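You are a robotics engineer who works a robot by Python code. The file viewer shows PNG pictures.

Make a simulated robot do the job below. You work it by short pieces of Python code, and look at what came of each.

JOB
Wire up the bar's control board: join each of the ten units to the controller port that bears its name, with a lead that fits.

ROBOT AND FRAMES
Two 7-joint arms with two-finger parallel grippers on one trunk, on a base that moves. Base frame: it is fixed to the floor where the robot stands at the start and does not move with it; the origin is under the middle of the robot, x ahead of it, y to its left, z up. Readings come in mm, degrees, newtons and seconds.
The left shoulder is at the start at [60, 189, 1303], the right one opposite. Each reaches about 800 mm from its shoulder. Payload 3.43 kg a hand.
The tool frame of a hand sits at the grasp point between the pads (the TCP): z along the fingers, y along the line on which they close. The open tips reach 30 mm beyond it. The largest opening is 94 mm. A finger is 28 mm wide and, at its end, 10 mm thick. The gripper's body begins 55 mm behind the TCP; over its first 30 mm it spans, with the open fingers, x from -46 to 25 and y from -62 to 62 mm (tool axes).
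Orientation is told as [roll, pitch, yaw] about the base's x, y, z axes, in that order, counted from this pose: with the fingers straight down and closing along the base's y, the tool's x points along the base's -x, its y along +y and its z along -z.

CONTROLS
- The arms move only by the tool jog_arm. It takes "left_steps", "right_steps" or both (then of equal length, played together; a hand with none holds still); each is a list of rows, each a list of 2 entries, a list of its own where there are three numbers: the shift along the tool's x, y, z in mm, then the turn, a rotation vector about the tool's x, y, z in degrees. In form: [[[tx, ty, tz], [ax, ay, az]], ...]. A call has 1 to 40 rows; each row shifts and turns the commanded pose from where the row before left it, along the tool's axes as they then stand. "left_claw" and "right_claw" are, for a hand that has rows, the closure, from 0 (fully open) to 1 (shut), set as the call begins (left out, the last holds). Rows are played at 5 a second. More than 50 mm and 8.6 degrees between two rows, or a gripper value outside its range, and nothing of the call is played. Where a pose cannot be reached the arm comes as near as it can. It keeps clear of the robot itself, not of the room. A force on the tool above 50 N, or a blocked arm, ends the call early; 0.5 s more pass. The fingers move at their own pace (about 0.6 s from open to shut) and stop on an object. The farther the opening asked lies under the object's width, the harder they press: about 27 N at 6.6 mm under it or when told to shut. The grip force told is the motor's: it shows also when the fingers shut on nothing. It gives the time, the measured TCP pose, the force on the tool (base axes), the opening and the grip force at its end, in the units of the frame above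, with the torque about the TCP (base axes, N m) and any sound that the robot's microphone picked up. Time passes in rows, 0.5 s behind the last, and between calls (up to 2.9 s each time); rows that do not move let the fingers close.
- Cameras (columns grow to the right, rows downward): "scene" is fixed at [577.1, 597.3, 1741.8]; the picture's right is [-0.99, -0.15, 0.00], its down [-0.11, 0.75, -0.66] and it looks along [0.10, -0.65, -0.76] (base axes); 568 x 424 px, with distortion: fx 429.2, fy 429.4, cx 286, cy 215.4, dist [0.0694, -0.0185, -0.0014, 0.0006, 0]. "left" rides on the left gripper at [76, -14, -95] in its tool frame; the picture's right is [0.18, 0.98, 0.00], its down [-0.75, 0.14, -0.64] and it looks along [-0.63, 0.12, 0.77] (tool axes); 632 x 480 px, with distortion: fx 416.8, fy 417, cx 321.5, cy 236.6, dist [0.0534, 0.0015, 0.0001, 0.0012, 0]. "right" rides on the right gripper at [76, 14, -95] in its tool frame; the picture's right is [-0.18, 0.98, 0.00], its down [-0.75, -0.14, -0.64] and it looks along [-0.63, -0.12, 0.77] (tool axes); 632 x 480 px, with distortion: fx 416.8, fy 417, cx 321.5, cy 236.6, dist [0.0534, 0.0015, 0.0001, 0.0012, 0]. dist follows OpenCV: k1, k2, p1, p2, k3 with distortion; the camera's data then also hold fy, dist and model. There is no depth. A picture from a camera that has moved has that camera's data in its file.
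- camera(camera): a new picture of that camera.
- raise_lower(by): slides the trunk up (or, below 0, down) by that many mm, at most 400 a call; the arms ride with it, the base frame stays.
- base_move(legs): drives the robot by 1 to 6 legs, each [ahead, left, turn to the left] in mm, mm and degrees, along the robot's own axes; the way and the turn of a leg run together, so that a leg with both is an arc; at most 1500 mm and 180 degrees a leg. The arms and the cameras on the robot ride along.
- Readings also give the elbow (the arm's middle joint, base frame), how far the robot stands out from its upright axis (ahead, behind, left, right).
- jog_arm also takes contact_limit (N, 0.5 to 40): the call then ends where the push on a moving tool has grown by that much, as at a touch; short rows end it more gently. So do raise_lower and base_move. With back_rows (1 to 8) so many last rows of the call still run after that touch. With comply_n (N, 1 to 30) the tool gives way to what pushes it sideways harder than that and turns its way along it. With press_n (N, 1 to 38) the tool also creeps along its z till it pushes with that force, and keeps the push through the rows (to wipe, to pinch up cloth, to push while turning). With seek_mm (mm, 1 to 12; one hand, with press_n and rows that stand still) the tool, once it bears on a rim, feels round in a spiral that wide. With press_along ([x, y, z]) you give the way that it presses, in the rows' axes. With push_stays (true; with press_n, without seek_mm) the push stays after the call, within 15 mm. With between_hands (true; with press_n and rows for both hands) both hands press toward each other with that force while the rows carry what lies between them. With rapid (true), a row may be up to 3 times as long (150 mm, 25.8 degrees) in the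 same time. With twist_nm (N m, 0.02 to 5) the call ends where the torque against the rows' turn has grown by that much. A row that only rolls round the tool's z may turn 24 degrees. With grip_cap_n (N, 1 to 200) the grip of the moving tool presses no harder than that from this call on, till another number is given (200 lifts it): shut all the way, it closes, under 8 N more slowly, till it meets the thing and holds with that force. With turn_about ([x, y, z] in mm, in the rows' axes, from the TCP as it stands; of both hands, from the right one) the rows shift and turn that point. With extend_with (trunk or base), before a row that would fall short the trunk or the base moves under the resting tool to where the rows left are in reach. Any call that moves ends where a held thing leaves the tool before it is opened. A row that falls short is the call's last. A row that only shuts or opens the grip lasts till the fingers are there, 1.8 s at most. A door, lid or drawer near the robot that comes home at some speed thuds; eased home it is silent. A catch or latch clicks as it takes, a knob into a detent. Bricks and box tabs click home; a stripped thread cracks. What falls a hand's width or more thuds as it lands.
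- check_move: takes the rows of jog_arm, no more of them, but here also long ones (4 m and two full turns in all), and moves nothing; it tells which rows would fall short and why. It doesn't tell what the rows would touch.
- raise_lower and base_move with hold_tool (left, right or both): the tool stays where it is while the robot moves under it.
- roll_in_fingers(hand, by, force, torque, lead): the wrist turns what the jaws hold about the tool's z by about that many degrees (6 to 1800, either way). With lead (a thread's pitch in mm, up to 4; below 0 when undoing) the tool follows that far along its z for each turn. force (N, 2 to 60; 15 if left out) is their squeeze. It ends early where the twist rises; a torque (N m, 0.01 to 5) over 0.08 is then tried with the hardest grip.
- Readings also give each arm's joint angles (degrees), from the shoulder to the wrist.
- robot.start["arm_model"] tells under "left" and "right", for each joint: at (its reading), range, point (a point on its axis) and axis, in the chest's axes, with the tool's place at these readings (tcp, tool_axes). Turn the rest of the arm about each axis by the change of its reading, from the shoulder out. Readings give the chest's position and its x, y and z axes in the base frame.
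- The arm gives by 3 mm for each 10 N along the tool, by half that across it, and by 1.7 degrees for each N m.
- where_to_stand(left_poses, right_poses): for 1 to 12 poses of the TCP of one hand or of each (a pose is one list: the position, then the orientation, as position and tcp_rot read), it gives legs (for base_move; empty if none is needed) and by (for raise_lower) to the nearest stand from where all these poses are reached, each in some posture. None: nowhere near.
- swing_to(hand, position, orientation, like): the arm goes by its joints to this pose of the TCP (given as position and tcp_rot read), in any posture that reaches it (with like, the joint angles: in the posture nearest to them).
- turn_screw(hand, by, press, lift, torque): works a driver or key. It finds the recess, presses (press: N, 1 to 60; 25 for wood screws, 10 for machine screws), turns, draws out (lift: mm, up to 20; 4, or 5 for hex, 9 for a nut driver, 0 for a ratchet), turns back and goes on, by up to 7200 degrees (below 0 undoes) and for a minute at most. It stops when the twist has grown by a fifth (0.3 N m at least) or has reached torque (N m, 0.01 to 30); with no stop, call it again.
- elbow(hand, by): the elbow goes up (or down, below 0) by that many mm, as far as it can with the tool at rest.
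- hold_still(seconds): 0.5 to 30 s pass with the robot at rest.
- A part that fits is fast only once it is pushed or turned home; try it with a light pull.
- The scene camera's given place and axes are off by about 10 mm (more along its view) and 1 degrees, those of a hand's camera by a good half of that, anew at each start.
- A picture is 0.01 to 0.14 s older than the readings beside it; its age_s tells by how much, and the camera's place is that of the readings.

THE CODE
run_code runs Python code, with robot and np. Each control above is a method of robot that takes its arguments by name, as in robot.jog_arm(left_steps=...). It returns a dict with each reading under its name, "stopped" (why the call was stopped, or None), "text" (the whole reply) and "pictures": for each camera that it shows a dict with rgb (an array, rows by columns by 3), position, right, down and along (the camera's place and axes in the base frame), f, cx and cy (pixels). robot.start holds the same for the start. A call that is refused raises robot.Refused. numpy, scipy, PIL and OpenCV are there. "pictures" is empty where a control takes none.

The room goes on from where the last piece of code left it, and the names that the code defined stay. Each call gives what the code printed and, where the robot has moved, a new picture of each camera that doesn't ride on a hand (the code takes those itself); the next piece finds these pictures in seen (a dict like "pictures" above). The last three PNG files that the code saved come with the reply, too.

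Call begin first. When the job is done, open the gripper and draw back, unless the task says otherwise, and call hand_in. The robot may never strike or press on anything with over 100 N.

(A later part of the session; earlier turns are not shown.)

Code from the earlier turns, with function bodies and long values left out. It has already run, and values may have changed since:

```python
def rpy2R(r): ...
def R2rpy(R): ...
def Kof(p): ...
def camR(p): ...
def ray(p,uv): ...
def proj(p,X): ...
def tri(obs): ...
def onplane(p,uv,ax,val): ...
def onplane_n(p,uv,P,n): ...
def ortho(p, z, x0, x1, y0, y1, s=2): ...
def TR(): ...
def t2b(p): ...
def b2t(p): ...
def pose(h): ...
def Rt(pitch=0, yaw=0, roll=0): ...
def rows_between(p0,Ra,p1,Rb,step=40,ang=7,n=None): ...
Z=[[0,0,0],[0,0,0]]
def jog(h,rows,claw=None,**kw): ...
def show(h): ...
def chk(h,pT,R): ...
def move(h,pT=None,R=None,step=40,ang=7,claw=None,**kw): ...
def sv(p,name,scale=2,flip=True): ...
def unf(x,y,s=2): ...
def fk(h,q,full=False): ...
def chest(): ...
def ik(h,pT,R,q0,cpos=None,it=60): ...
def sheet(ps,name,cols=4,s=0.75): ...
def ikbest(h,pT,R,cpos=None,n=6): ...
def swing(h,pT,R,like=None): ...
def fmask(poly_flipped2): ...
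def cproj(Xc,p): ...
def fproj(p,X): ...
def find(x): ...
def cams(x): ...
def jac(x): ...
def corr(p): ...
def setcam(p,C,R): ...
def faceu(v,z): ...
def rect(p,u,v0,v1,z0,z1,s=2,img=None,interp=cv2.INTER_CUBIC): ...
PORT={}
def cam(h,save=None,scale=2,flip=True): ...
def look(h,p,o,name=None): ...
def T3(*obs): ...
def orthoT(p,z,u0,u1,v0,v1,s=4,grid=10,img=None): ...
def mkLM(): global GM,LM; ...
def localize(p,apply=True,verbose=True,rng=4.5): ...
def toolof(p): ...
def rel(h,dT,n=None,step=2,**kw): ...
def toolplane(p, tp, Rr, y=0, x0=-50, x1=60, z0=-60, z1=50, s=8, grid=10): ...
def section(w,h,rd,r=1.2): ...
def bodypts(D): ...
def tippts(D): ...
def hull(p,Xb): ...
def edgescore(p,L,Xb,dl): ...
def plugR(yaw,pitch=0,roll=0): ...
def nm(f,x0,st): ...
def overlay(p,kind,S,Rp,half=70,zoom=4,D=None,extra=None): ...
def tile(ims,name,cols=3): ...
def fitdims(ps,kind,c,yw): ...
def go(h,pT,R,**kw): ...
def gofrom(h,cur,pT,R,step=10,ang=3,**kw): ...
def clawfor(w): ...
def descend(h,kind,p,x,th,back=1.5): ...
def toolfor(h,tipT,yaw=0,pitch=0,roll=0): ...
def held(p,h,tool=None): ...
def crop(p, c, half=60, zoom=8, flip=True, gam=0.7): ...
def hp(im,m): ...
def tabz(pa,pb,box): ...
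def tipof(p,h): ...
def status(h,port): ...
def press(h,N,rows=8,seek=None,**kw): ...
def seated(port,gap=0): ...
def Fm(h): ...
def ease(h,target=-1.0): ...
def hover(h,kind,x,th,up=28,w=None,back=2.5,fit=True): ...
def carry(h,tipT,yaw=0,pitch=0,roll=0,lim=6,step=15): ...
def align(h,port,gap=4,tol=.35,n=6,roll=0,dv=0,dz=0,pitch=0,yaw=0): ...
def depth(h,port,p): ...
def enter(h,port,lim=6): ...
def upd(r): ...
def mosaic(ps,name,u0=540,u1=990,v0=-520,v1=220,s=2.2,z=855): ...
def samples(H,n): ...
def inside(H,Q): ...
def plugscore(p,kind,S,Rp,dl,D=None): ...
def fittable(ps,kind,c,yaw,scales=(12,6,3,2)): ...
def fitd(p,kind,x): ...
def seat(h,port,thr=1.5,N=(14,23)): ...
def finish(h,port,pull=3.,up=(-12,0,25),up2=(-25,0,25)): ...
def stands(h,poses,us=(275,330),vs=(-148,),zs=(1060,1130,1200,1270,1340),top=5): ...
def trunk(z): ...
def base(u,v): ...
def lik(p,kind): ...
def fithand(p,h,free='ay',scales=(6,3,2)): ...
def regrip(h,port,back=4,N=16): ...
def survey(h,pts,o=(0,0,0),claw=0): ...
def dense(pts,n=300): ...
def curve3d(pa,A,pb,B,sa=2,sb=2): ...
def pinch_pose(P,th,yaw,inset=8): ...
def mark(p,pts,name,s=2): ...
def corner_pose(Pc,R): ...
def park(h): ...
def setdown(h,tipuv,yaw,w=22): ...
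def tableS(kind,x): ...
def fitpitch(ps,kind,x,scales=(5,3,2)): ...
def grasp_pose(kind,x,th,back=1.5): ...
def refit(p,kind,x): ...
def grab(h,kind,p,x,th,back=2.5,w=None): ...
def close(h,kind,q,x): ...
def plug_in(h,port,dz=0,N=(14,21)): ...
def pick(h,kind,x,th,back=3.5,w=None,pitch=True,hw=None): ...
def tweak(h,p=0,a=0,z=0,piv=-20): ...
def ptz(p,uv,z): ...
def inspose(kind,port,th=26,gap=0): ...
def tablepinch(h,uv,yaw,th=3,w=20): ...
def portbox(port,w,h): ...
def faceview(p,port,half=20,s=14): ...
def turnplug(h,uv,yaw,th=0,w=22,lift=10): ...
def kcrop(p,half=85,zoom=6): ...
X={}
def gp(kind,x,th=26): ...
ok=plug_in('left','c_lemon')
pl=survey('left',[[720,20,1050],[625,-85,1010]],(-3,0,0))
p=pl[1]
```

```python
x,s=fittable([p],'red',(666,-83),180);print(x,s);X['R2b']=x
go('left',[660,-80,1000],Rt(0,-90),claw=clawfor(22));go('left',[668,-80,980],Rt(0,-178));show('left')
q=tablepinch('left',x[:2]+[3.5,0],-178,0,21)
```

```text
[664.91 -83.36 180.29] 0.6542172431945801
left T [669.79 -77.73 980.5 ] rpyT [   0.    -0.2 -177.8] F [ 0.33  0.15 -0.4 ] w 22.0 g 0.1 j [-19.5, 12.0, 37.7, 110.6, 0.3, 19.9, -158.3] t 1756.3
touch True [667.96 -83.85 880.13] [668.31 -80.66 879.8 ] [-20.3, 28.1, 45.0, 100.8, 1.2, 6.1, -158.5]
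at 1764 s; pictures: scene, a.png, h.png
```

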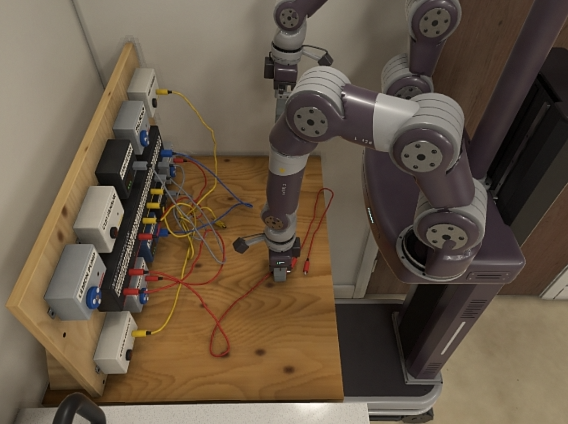

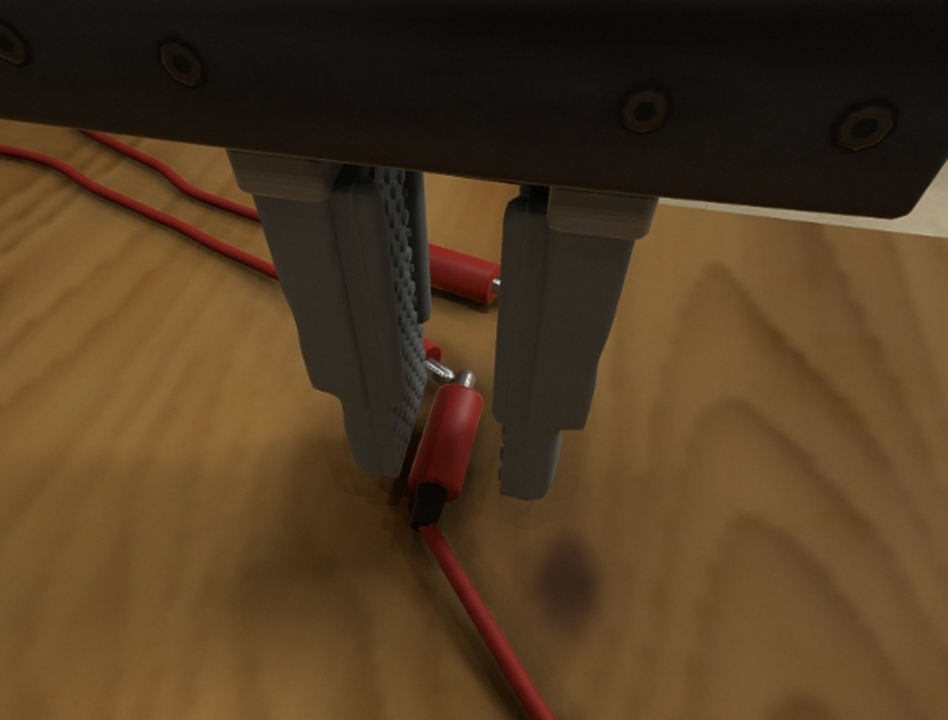

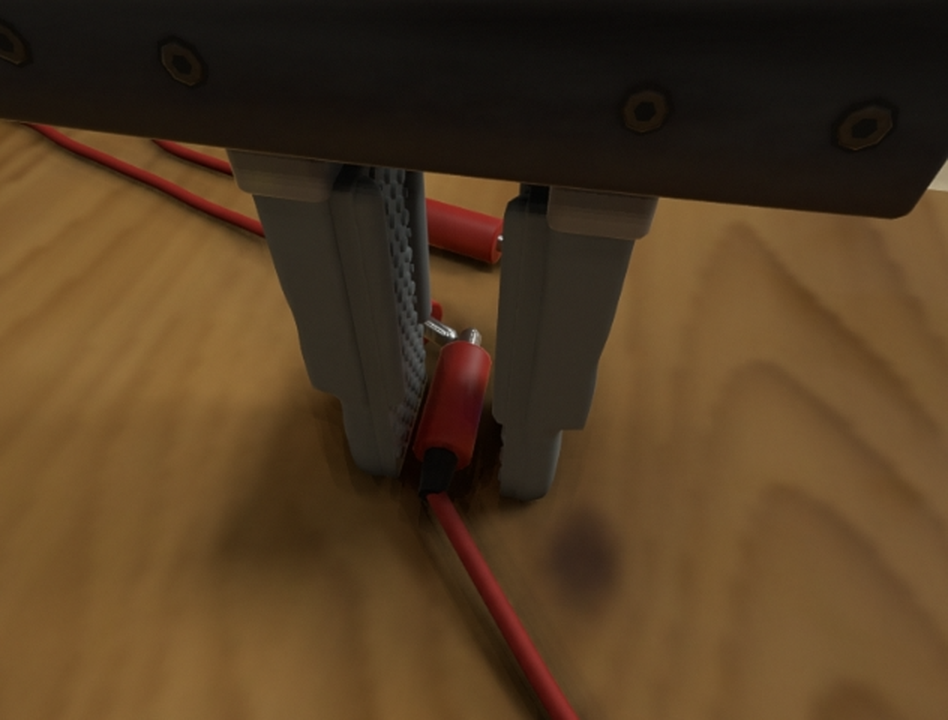

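```python
turnplug('left',(728,-118),-75,w=19,lift=16)
upd(robot.hold_still(seconds=1.5))
go('left',[722,-95,965],Rt(22,-70),claw=clawfor(30));jog('left',[Z]*3);p=cam('left');sv(p,'h.png',2)
x,s=fittable([p],'red',(728,-120),-75);print(x,s);overlay(p,'red',*tableS('red',x),half=70).save('fit.png');X['R2b']=x
stands('left',[inspose('red','u_lemon'),inspose('red','u_lemon',gap=40)],us=(327,),vs=(-164,),zs=(1200,1240,1280,1340))
```

```text
w 11.8
STOPPED: stopped in row 20 (left hand): the force on the tool changed by as much as was asked; the commanded pose now lies on the row's line, as far along as the tool got
[ 731.26 -125.89 -104.87] 0.8353557083252867
26 (327, -164, 1280) [  8.  31.  28.  69.   8.  27. -14.] [  9.  11.  58.  57.   8.  29. -15.]
24 (327, -164, 1240) [  8.  32.  18.  74.   7.  31. -13.] [  9.  19.  30.  79.   8.  27. -15.]
22 (327, -164, 1340) [  8.  28.  55.  46.   8.  27. -14.] [  9.  17.  61.  54.  10.  22. -17.]
19 (327, -164, 1200) [  8.  30.  15.  73.   6.  36. -12.] [  9.  21.  19.  83.   7.  32. -14.]
at 1782 s; pictures: scene, a.png, h.png, fit.png
```

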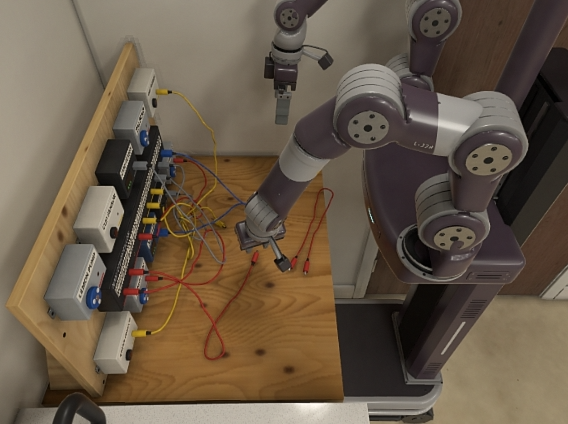

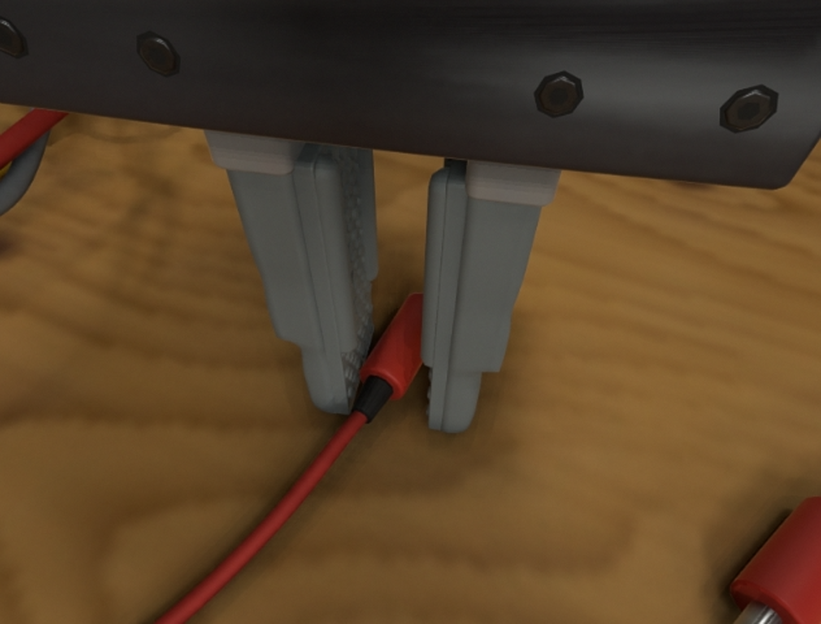

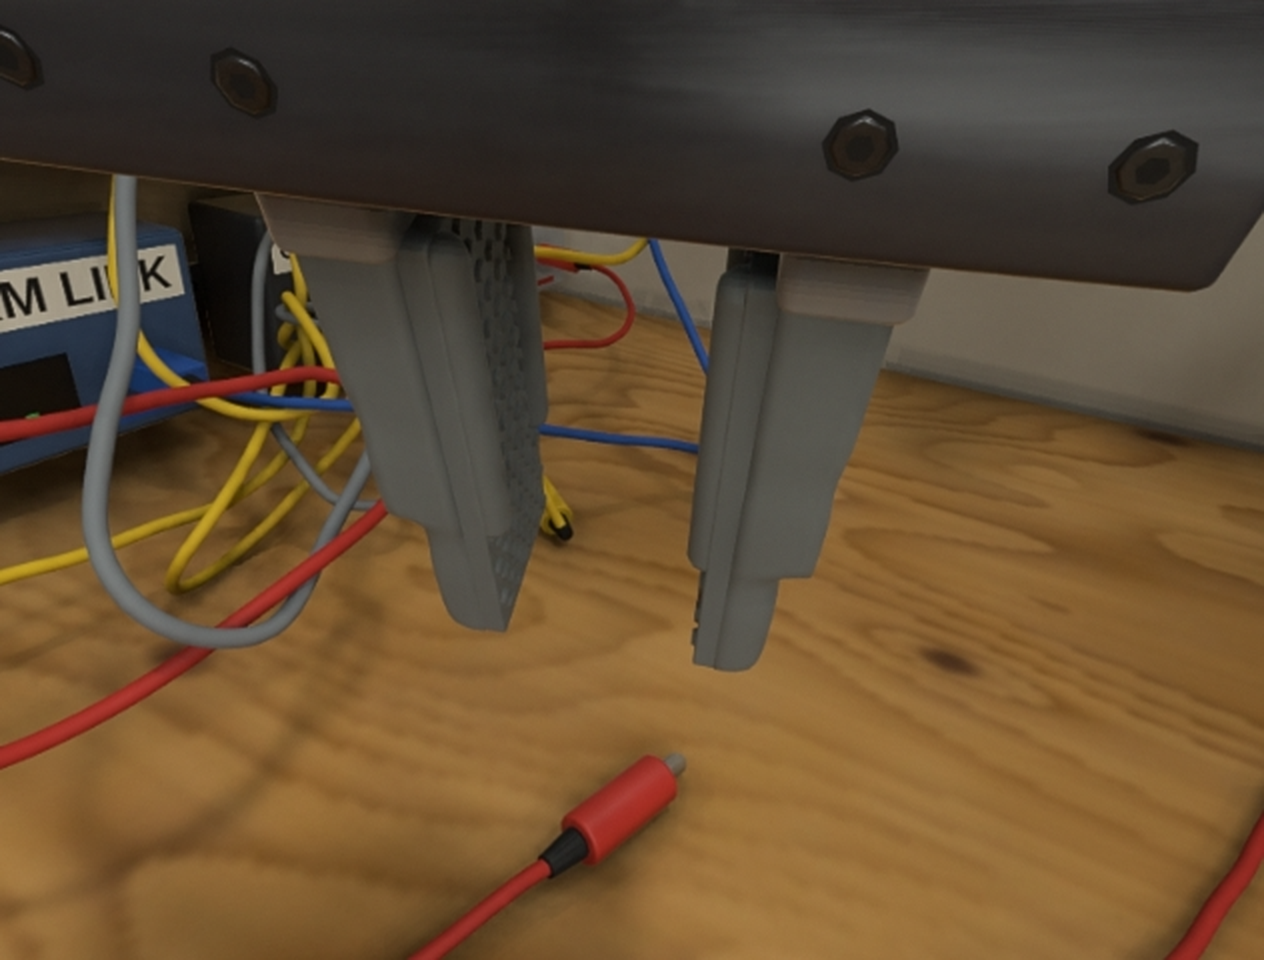

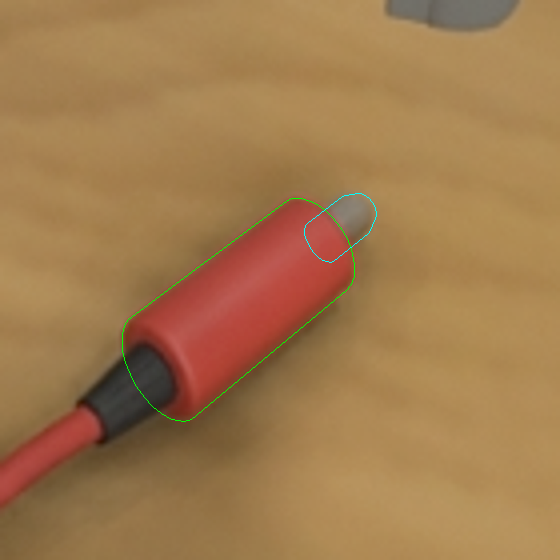

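```python
g,R=grasp_pose('red',X['R2b'],26,3.5);go('left',g+[0,5,65],R,claw=clawfor(28),step=15,contact_limit=4)
q3=pick('left','red',X['R2b'],26,hw=28)
if q3 is not None: sv(q3,'h.png',1.5)
```

```text
fit [ 731.95 -129.48 -104.93] 0.84 [ 731.95 -129.46 -104.94    0.01] 0.84 [-6.2, 22.9, 62.1, 68.7, 43.8, 38.8, -136.0]
 fit2 [ 731.15 -127.14 -104.77] 0.79
 touch True [ 734.57 -111.37  882.97] want [ 732.36 -112.    882.9 ] read z 883.2
 at touch [ 732.76 -127.12 -104.88] 0.66 dz -0.7 S [-15.64   2.3   36.48] pitch fit (array([ 732.83, -126.7 , -104.69,    0.82]), 0.67)
 width 11.8 27.5 theta 25.9 corner ahead of shoulder -4.3
 F [-0.35  0.36 -0.4 ] 11.8 in hand ({'a': np.float64(0.38), 'y': np.float64(-0.26), 'p': np.float64(-0.33)}, 0.47)
at 1792 s; pictures: scene, fit.png, h.png
```

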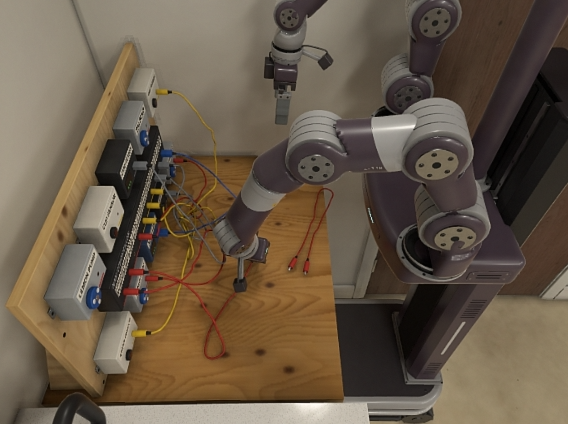

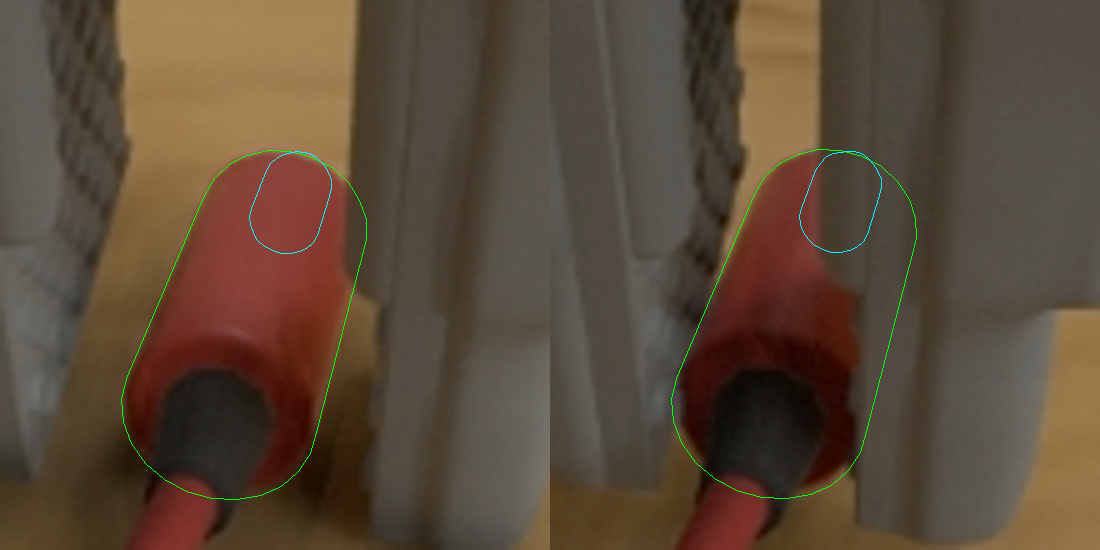

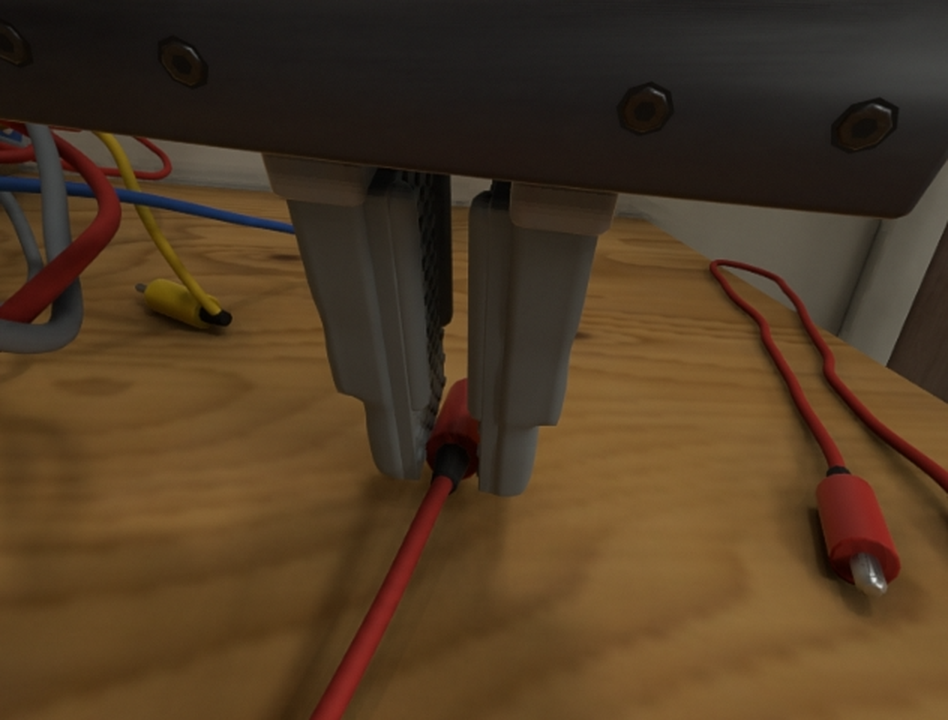

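```python
carry('left',[740,-90,950],-80,-10,lim=3)
carry('left',[790,30,1030],-30,-14,lim=3)
r=upd(robot.raise_lower(by=60,contact_limit=3));print(r['stopped'])
carry('left',[880,85,1119],0,-10,lim=3)
carry('left',[935,90,1119],0,0,lim=3)
p=cam('left');localize(p,verbose=False);sv(p,'h.png',1.5);print(fithand(p,'left','ayp')[1:])
```

```text
carried F [0.94 0.16 0.5 ] w 11.8 j [-4.2, 6.1, 55.8, 88.7, 32.4, 29.3, -104.6]
 carried F [0.43 0.13 0.4 ] w 11.8 j [7.4, 2.0, 40.5, 97.5, 14.2, 31.1, -48.3]
None
 carried F [-0.81  0.63 -0.8 ] w 11.8 j [8.3, 13.7, 31.5, 84.6, 3.5, 34.1, -10.6]
 carried F [ 0.03  0.2  -0.2 ] w 11.8 j [8.9, 18.5, 32.6, 79.4, 8.9, 24.4, -15.8]
({'a': np.float64(0.65), 'y': np.float64(-0.19), 'p': np.float64(-9.32)}, 0.31)
at 1814 s; pictures: scene, h.png
```

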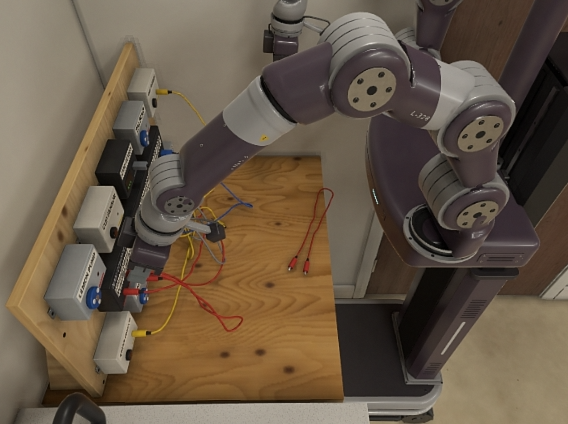

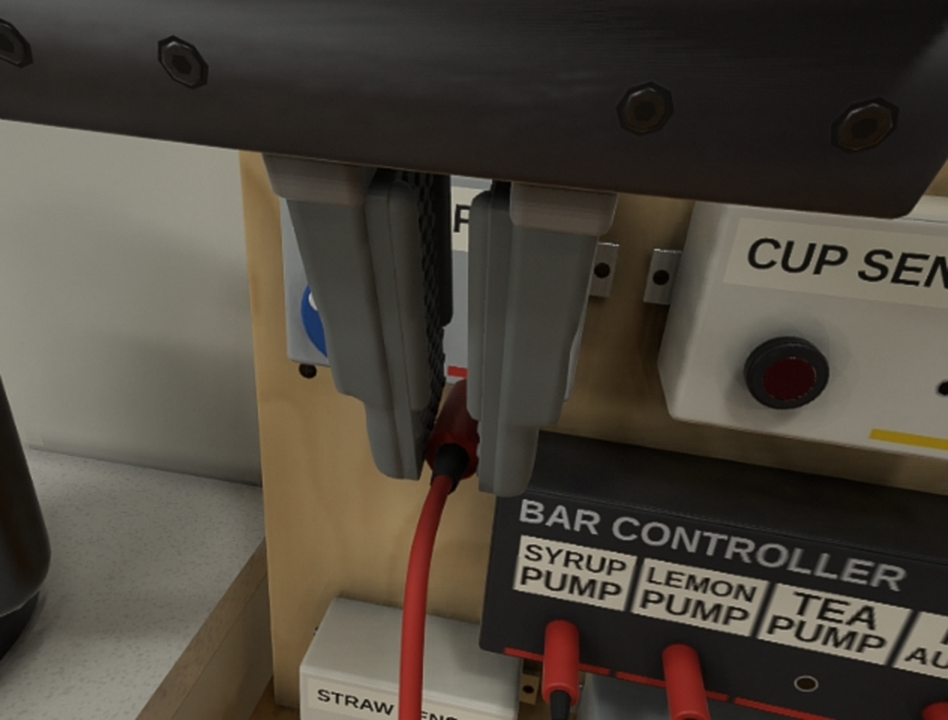

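```python
carry('left',PORT['u_lemon']-[16,0,0],lim=4);p=align('left','u_lemon',tol=.45)
tile([overlay(q3,'red',*held(q3,'left'),half=45,zoom=7),overlay(p,'red',*held(p,'left'),half=45,zoom=7)],'fit.png');sv(p,'h.png',1.5)
```

```text
carried F [ 0.5   0.63 -0.4 ] w 11.8 j [8.5, 22.5, 30.5, 74.9, 8.4, 26.6, -15.3]
 tip err [-11.01  -1.88  -0.01] ypr [-0.35  0.08 -0.02] n 78
 tip err [-1.71 -1.11  0.94] ypr [ 0.18 -0.   -0.01] n 66
 tip err [ 0.16  0.05 -0.98] ypr [ 0.18 -0.04 -0.01] n 63
 tip err [ 0.16 -0.31 -0.27] ypr [ 0.19 -0.04  0.01] n 63
at 1817 s; pictures: scene, fit.png, h.png
```

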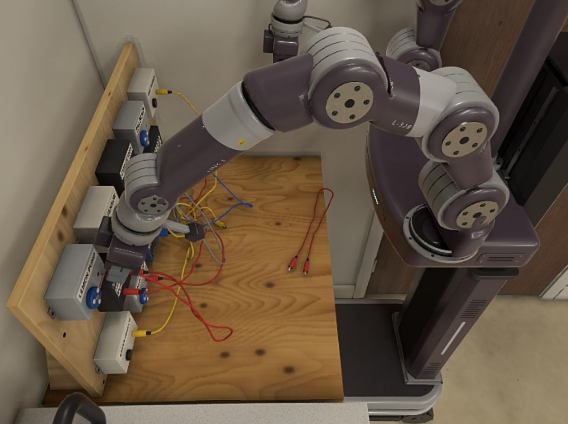

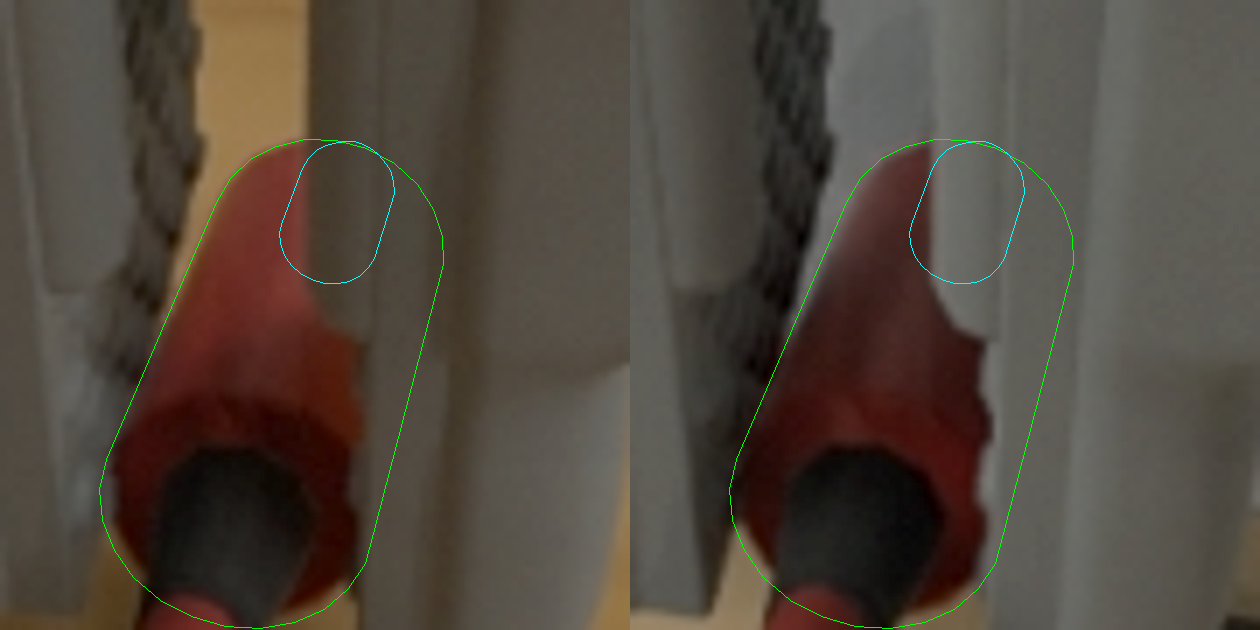

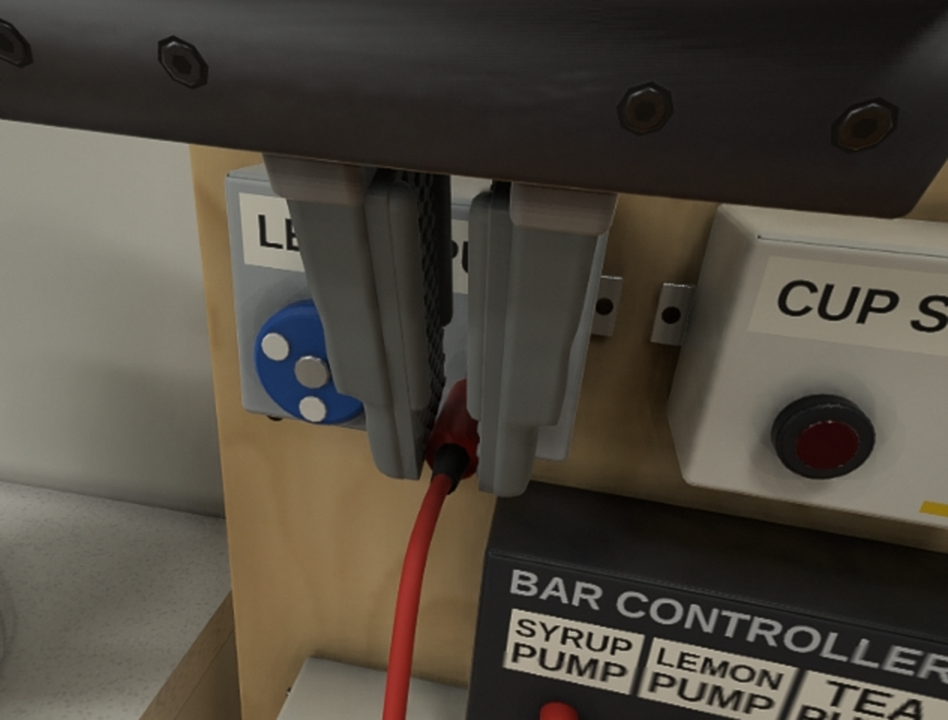

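```python
ok=seat('left','u_lemon',N=(14,21));print(ok)
if ok: p=finish('left','u_lemon')
```

```text
tip-port [ 3.39 -0.07 -0.1 ] ypr [ 0.16 -0.07 -0.02] n 53 F [-1.3  0.1 -0.6] w 11.8
 press 14 []
 tip-port [ 4.92 -0.09 -0.11] ypr [ 0.18 -0.75 -0.09] n 52 F [-11.61   0.22  -0.4 ] w 11.8
  [sound] 1824.3 heard: snap
 press 21 ['heard: snap']
 tip-port [ 9.01 -0.08 -0.13] ypr [ 0.13 -1.32 -0.08] n 41 F [-20.16  -0.05   0.1 ] w 11.8
 torque [-0.09, 0.49, -0.05]
True
 tip-port [ 8.87 -0.02  0.08] ypr [ 0.01 -0.12 -0.15] n 41 F [-1.02 -0.04 -2.3 ] w 11.8
 tip-port [ 8.82 -0.02  0.22] ypr [ 0.07  0.34 -0.13] n 41 F [ 3.01  0.44 -2.  ] w 11.8
 tip-port [ 8.81 -0.04  0.2 ] ypr [ 0.09 -0.08 -0.14] n 41 F [-5.3   0.43  0.1 ] w 11.8
at 1838 s; pictures: scene, seat.png, h.png, fit.png
```

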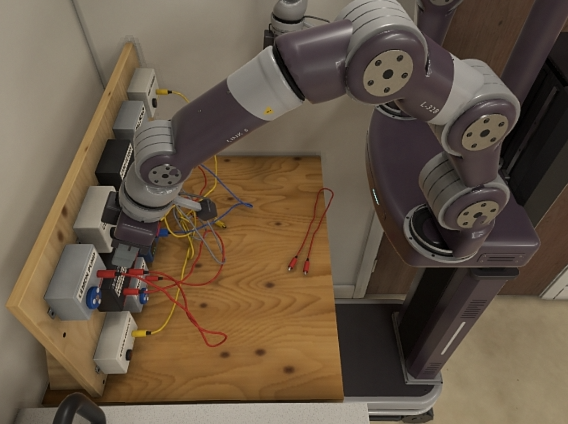

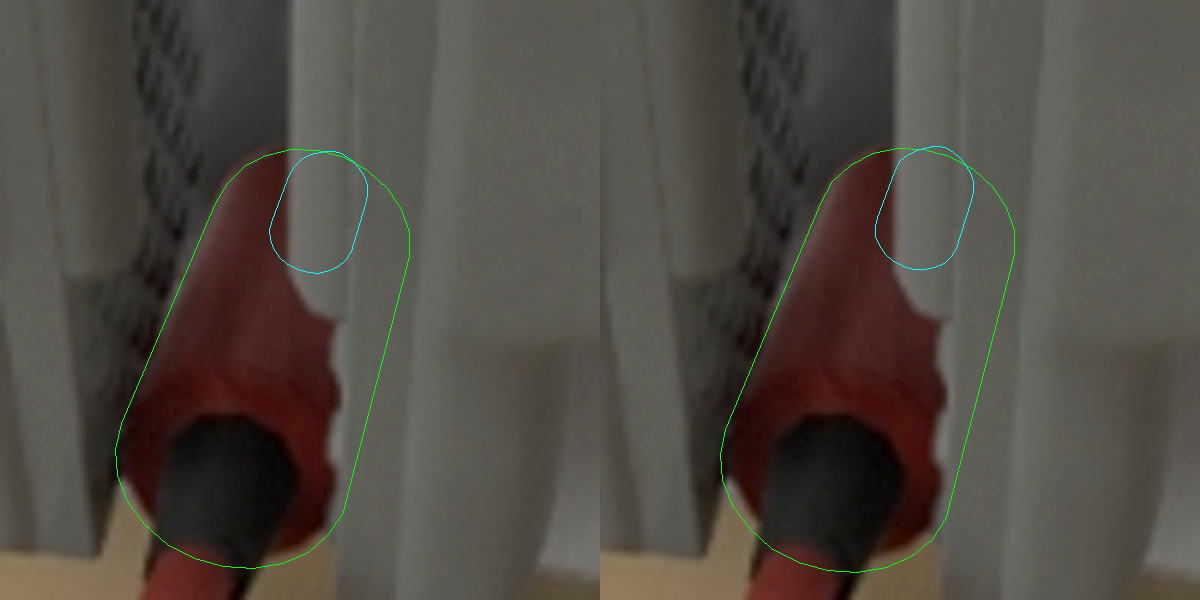

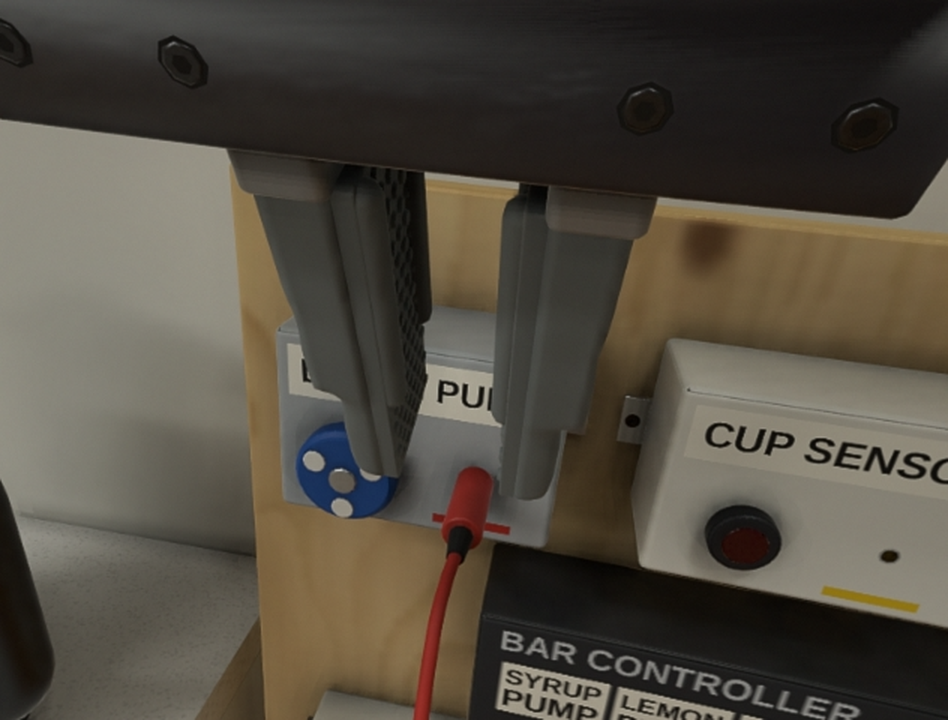

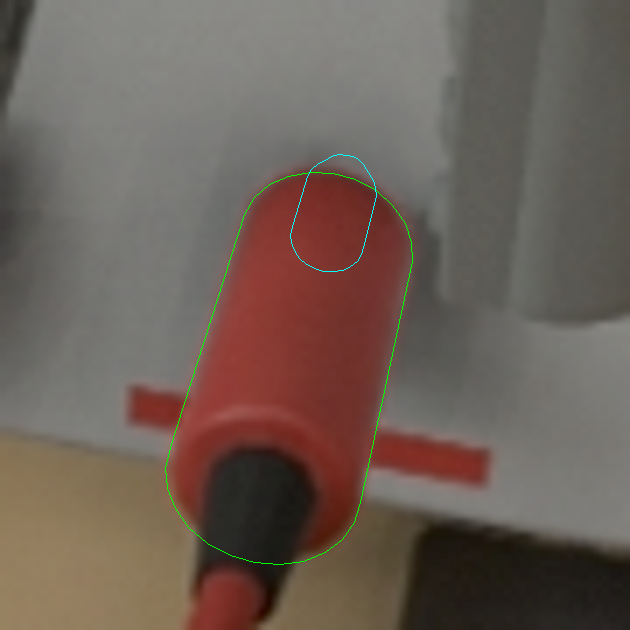

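```python
go('left',[770,20,1190],Rt(14));go('left',[700,-20,1130],Rt(5,10));trunk(1200)
go('left',[640,-90,1010],Rt(0,40),claw=clawfor(50));jog('left',[Z]);p=cam('left');sv(p,'a.png',1.5)
for n_ in('R3a','R3b'):
    X[n_],s=fittable([p],'red',X[n_][:2],X[n_][2]);print(n_,X[n_],round(s,2))
g,R=grasp_pose('red',X['R3a'],26,3.5);print(chk('left',g+[0,0,70],R));print(chk('left',g,R));show('right')
```

```text
R3a [ 633.87 -108.71   63.1 ] 0.81
R3b [600.79 -98.03  78.68] 0.5
every row is in reach
every row is in reach
right T [ 662.4  -387.09 1142.3 ] rpyT [-0.  -4.9  0.5] F [ 0.55 -0.39 -0.3 ] w 94.3 g 0.0 j [6.6, -3.6, 10.6, 127.5, 0.9, 40.6, -7.9] t 1843.9
at 1844 s; pictures: scene, a.png
```

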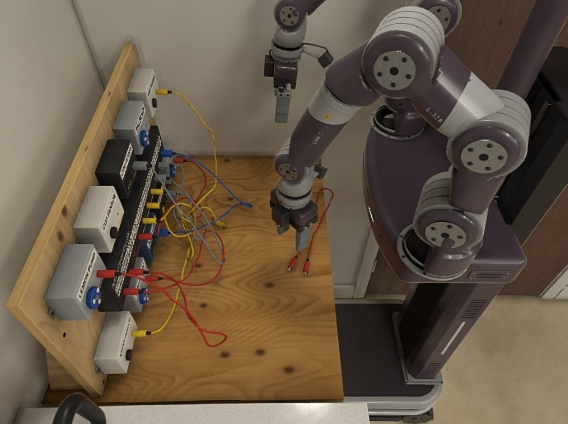

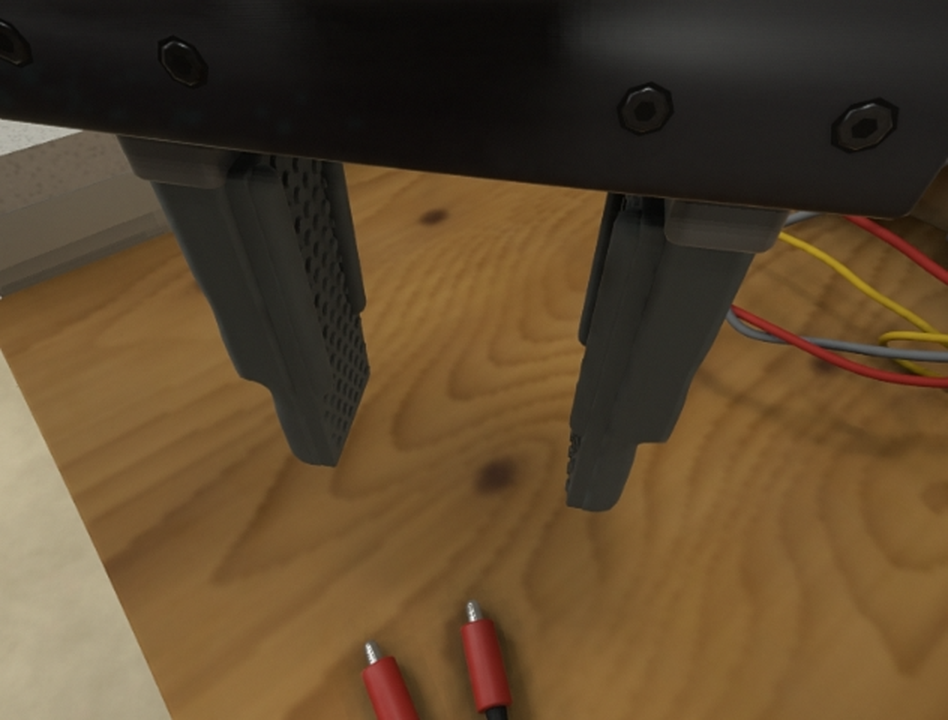

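```python
go('left',g+[0,0,70],R,claw=clawfor(26),step=20,ang=5);jog('left',[Z]);p=cam('left');x,s=fittable([p],'red',X['R3a'][:2],X['R3a'][2]);print(x,s)
q3=pick('left','red',x,26,hw=26,w=20)
if q3 is not None: sv(q3,'h.png',1.5)
```

```text
[ 634.17 -110.31   63.46] 0.648115465840688
fit [ 635.07 -109.51   63.6 ] 0.71 [ 635.03 -109.6    63.62    0.21] 0.71 [-49.7, 11.9, 69.4, 82.3, -43.8, 35.9, 153.3]
 fit2 [ 633.26 -109.99   63.54] 0.65
 touch True [ 629.43 -125.2   884.52] want [ 629.03 -124.56  882.9 ] read z 882.9
 at touch [ 634.36 -111.9    62.64] 0.53 dz -2.2 S [-14.02   1.4   35.86] pitch fit (array([ 634.35, -111.92,   62.67,    0.02]), 0.53)
 width 11.5 27.1 theta 26.2 corner ahead of shoulder -2.6
 F [0.39 0.55 0.  ] 11.5 in hand ({'a': np.float64(2.24), 'y': np.float64(-0.06), 'p': np.float64(0.54)}, 0.45)
at 1854 s; pictures: scene, fit.png, h.png
```

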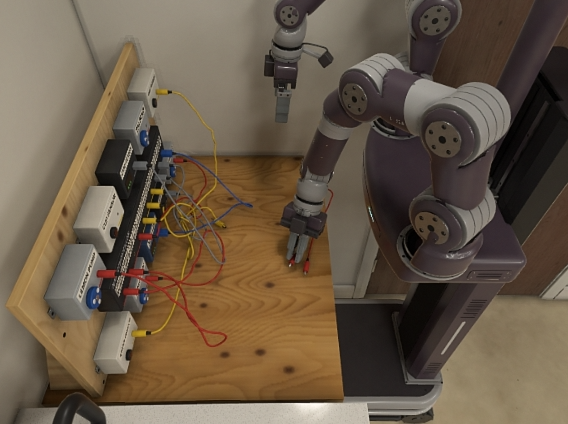

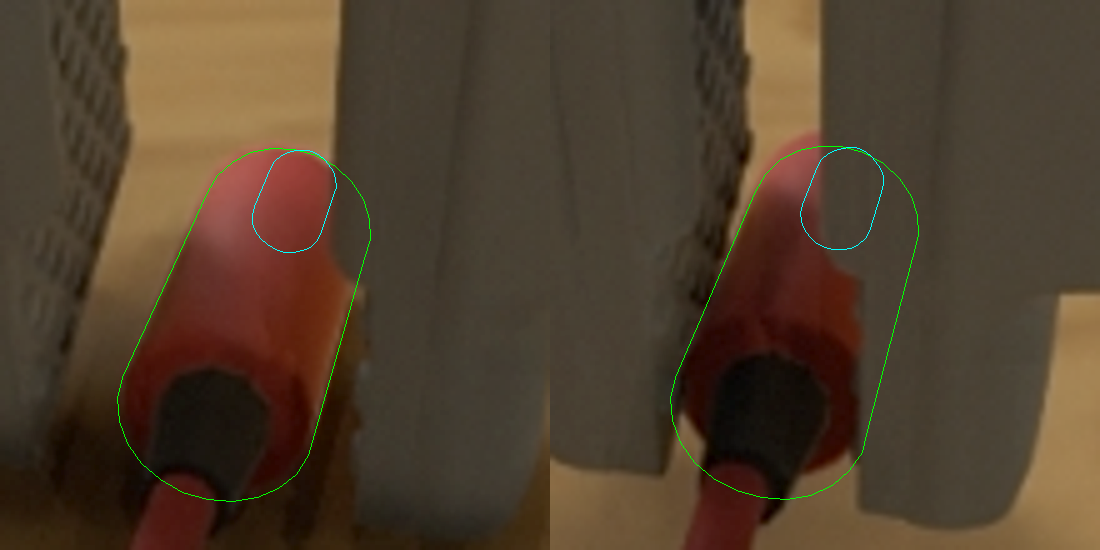

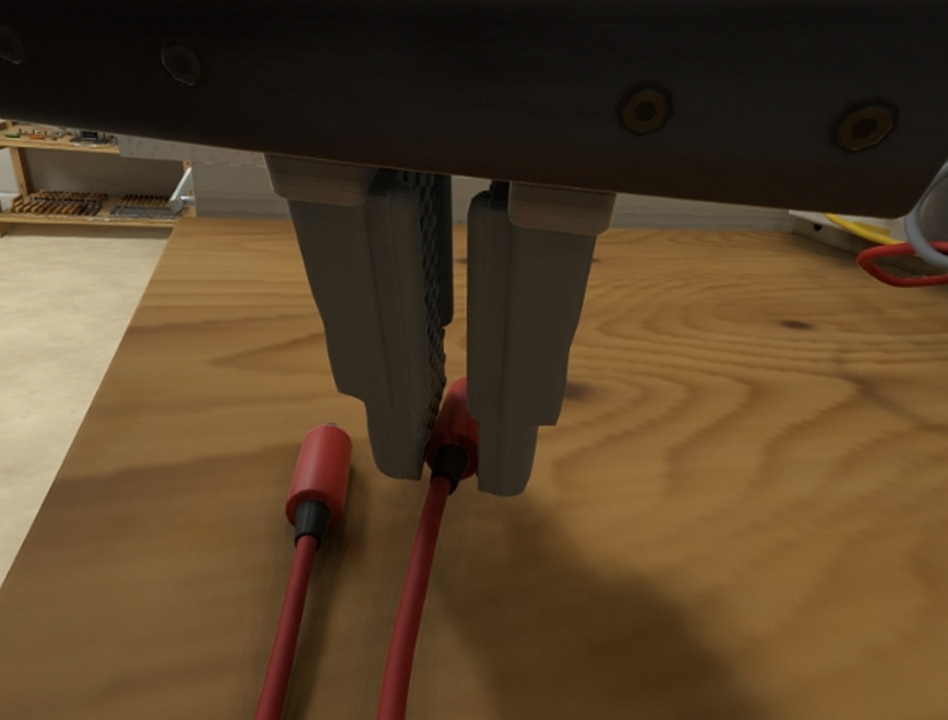

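```python
tweak('left',a=1.8,z=.2)
xa=setdown('left',(735,-90),62,w=19);print(xa)
upd(robot.hold_still(seconds=1))
g,R=grasp_pose('red',X['R3b'],26,3.5);print(chk('left',g+[0,0,70],R))
go('left',[660,-115,970],Rt(15,66),claw=clawfor(45));jog('left',[Z]);p=cam('left');sv(p,'h.png',1.5)
```

```text
carried F [-1.08 -0.44  0.5 ] w 11.5 j [-37.9, 27.8, 61.6, 67.5, -45.4, 37.3, 140.0]
STOPPED: stopped in row 9 (left hand): the force on the tool changed by as much as was asked; the commanded pose now lies on the row's line, as far along as the tool got
 down at [736.37 -92.28 857.03] [61.88 -0.11  0.32]
[ 725.15 -113.27   61.88]
every row is in reach
at 1867 s; pictures: scene, h.png
```

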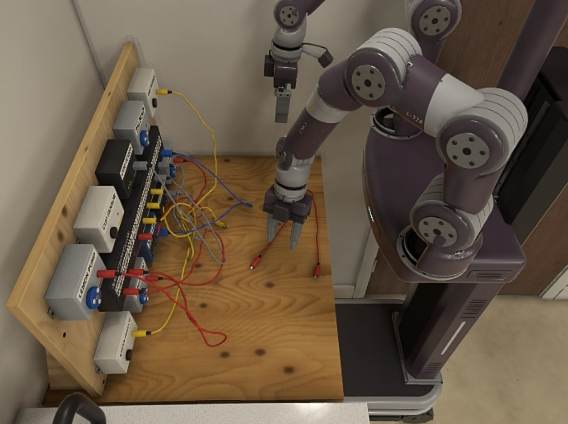

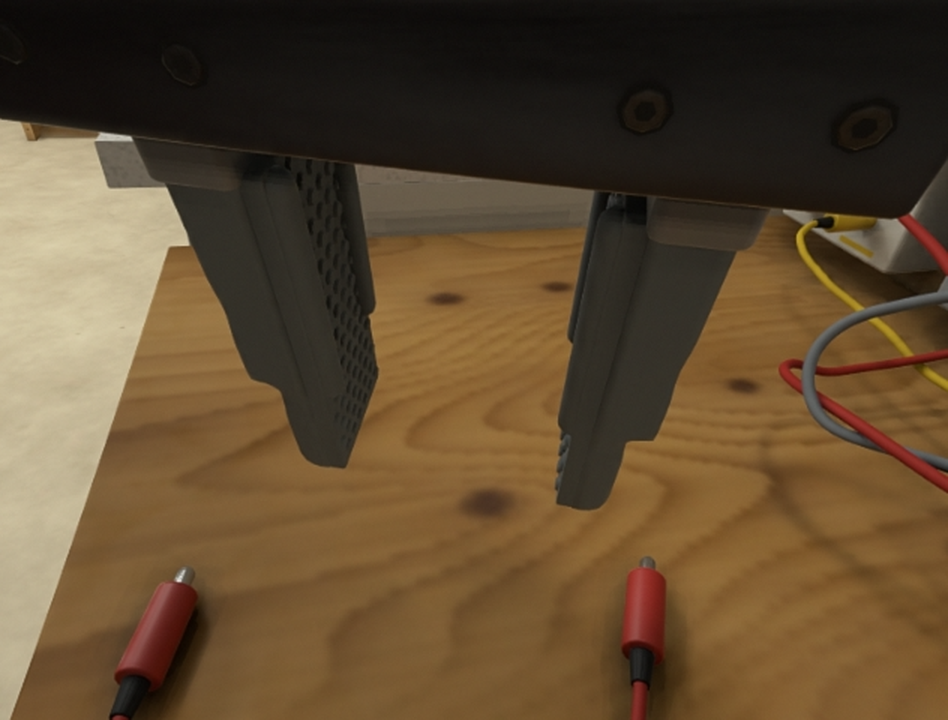

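```python
c=ptz(p,(157*2/1.5,635*2/1.5),856.3);X['R3b'],s=fittable([p],'red',c[:2],80);print(X['R3b'],s)
c=ptz(p,(645*2/1.5,612*2/1.5),856.3);X['R3a'],s=fittable([p],'red',c[:2],62);print(X['R3a'],s)
g,R=grasp_pose('red',X['R3b'],26,3.5);print(chk('left',g+[0,0,70],R));print(chk('left',g,R))
stands('left',gp('red',X['R3b']),us=(275,327),vs=(-164,),zs=(1140,1200,1250))
```

```text
[575.26 -89.88  74.97] 0.4881608546501522
[ 724.05 -114.73   59.82] 0.8203809243621057
every row is in reach
every row is in reach
14 (275, -164, 1200) [-45.  15.  74.  76. -41.  36. 158.] [-45.   9.  67.  86. -38.  38. 154.]
12 (327, -164, 1140) [-53.  -1.  72.  92. -34.  38. 159.] [-53.  -6.  63. 101. -30.  43. 155.]
12 (275, -164, 1140) [-45.   7.  65.  88. -37.  39. 153.] [-45.   2.  57.  96. -34.  43. 149.]
12 (275, -164, 1250) [-45.  24.  80.  63. -42.  34. 160.] [-45.  15.  74.  76. -41.  36. 158.]
9 (327, -164, 1200) [-53.   7.  82.  78. -37.  35. 163.] [-53.   1.  74.  90. -35.  37. 160.]
at 1867 s; pictures: scene
```

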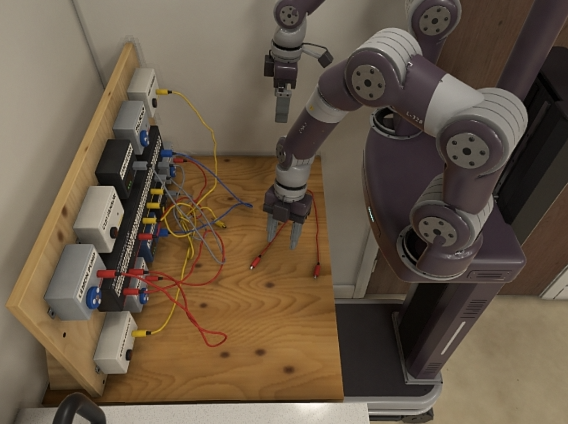

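```python
go('left',g+[0,0,65],R,claw=clawfor(28),step=15,ang=5,contact_limit=5);jog('left',[Z]);p=cam('left');x,s=fittable([p],'red',X['R3b'][:2],X['R3b'][2]);print(x,s)
q3=pick('left','red',x,26,hw=28,w=22)
if q3 is not None: sv(q3,'h.png',1.5)
```

```text
[573.25 -87.46  75.2 ] 0.6543036687097709
fit [574.88 -90.18  75.57] 0.65 [574.8  -90.64  75.59   1.01] 0.66 [-53.5, 5.5, 74.7, 87.7, -36.0, 34.8, 162.9]
 fit2 [575.31 -85.87  75.39] 0.63
 touch True [ 575.36 -103.5   883.11] want [ 574.18 -101.    882.9 ] read z 884.0
 at touch [575.52 -88.67  75.61] 0.59 dz -0.8 S [-14.33   3.65  35.97] pitch fit (array([575.5 , -88.85,  75.68,   0.37]), 0.6)
 width 11.7 26.7 theta 26.1 corner ahead of shoulder -2.9
 F [ 0.32 -0.56 -0.5 ] 11.7 in hand ({'a': np.float64(1.14), 'y': np.float64(-0.18), 'p': np.float64(-0.28)}, 0.45)
at 1879 s; pictures: scene, fit.png, h.png
```

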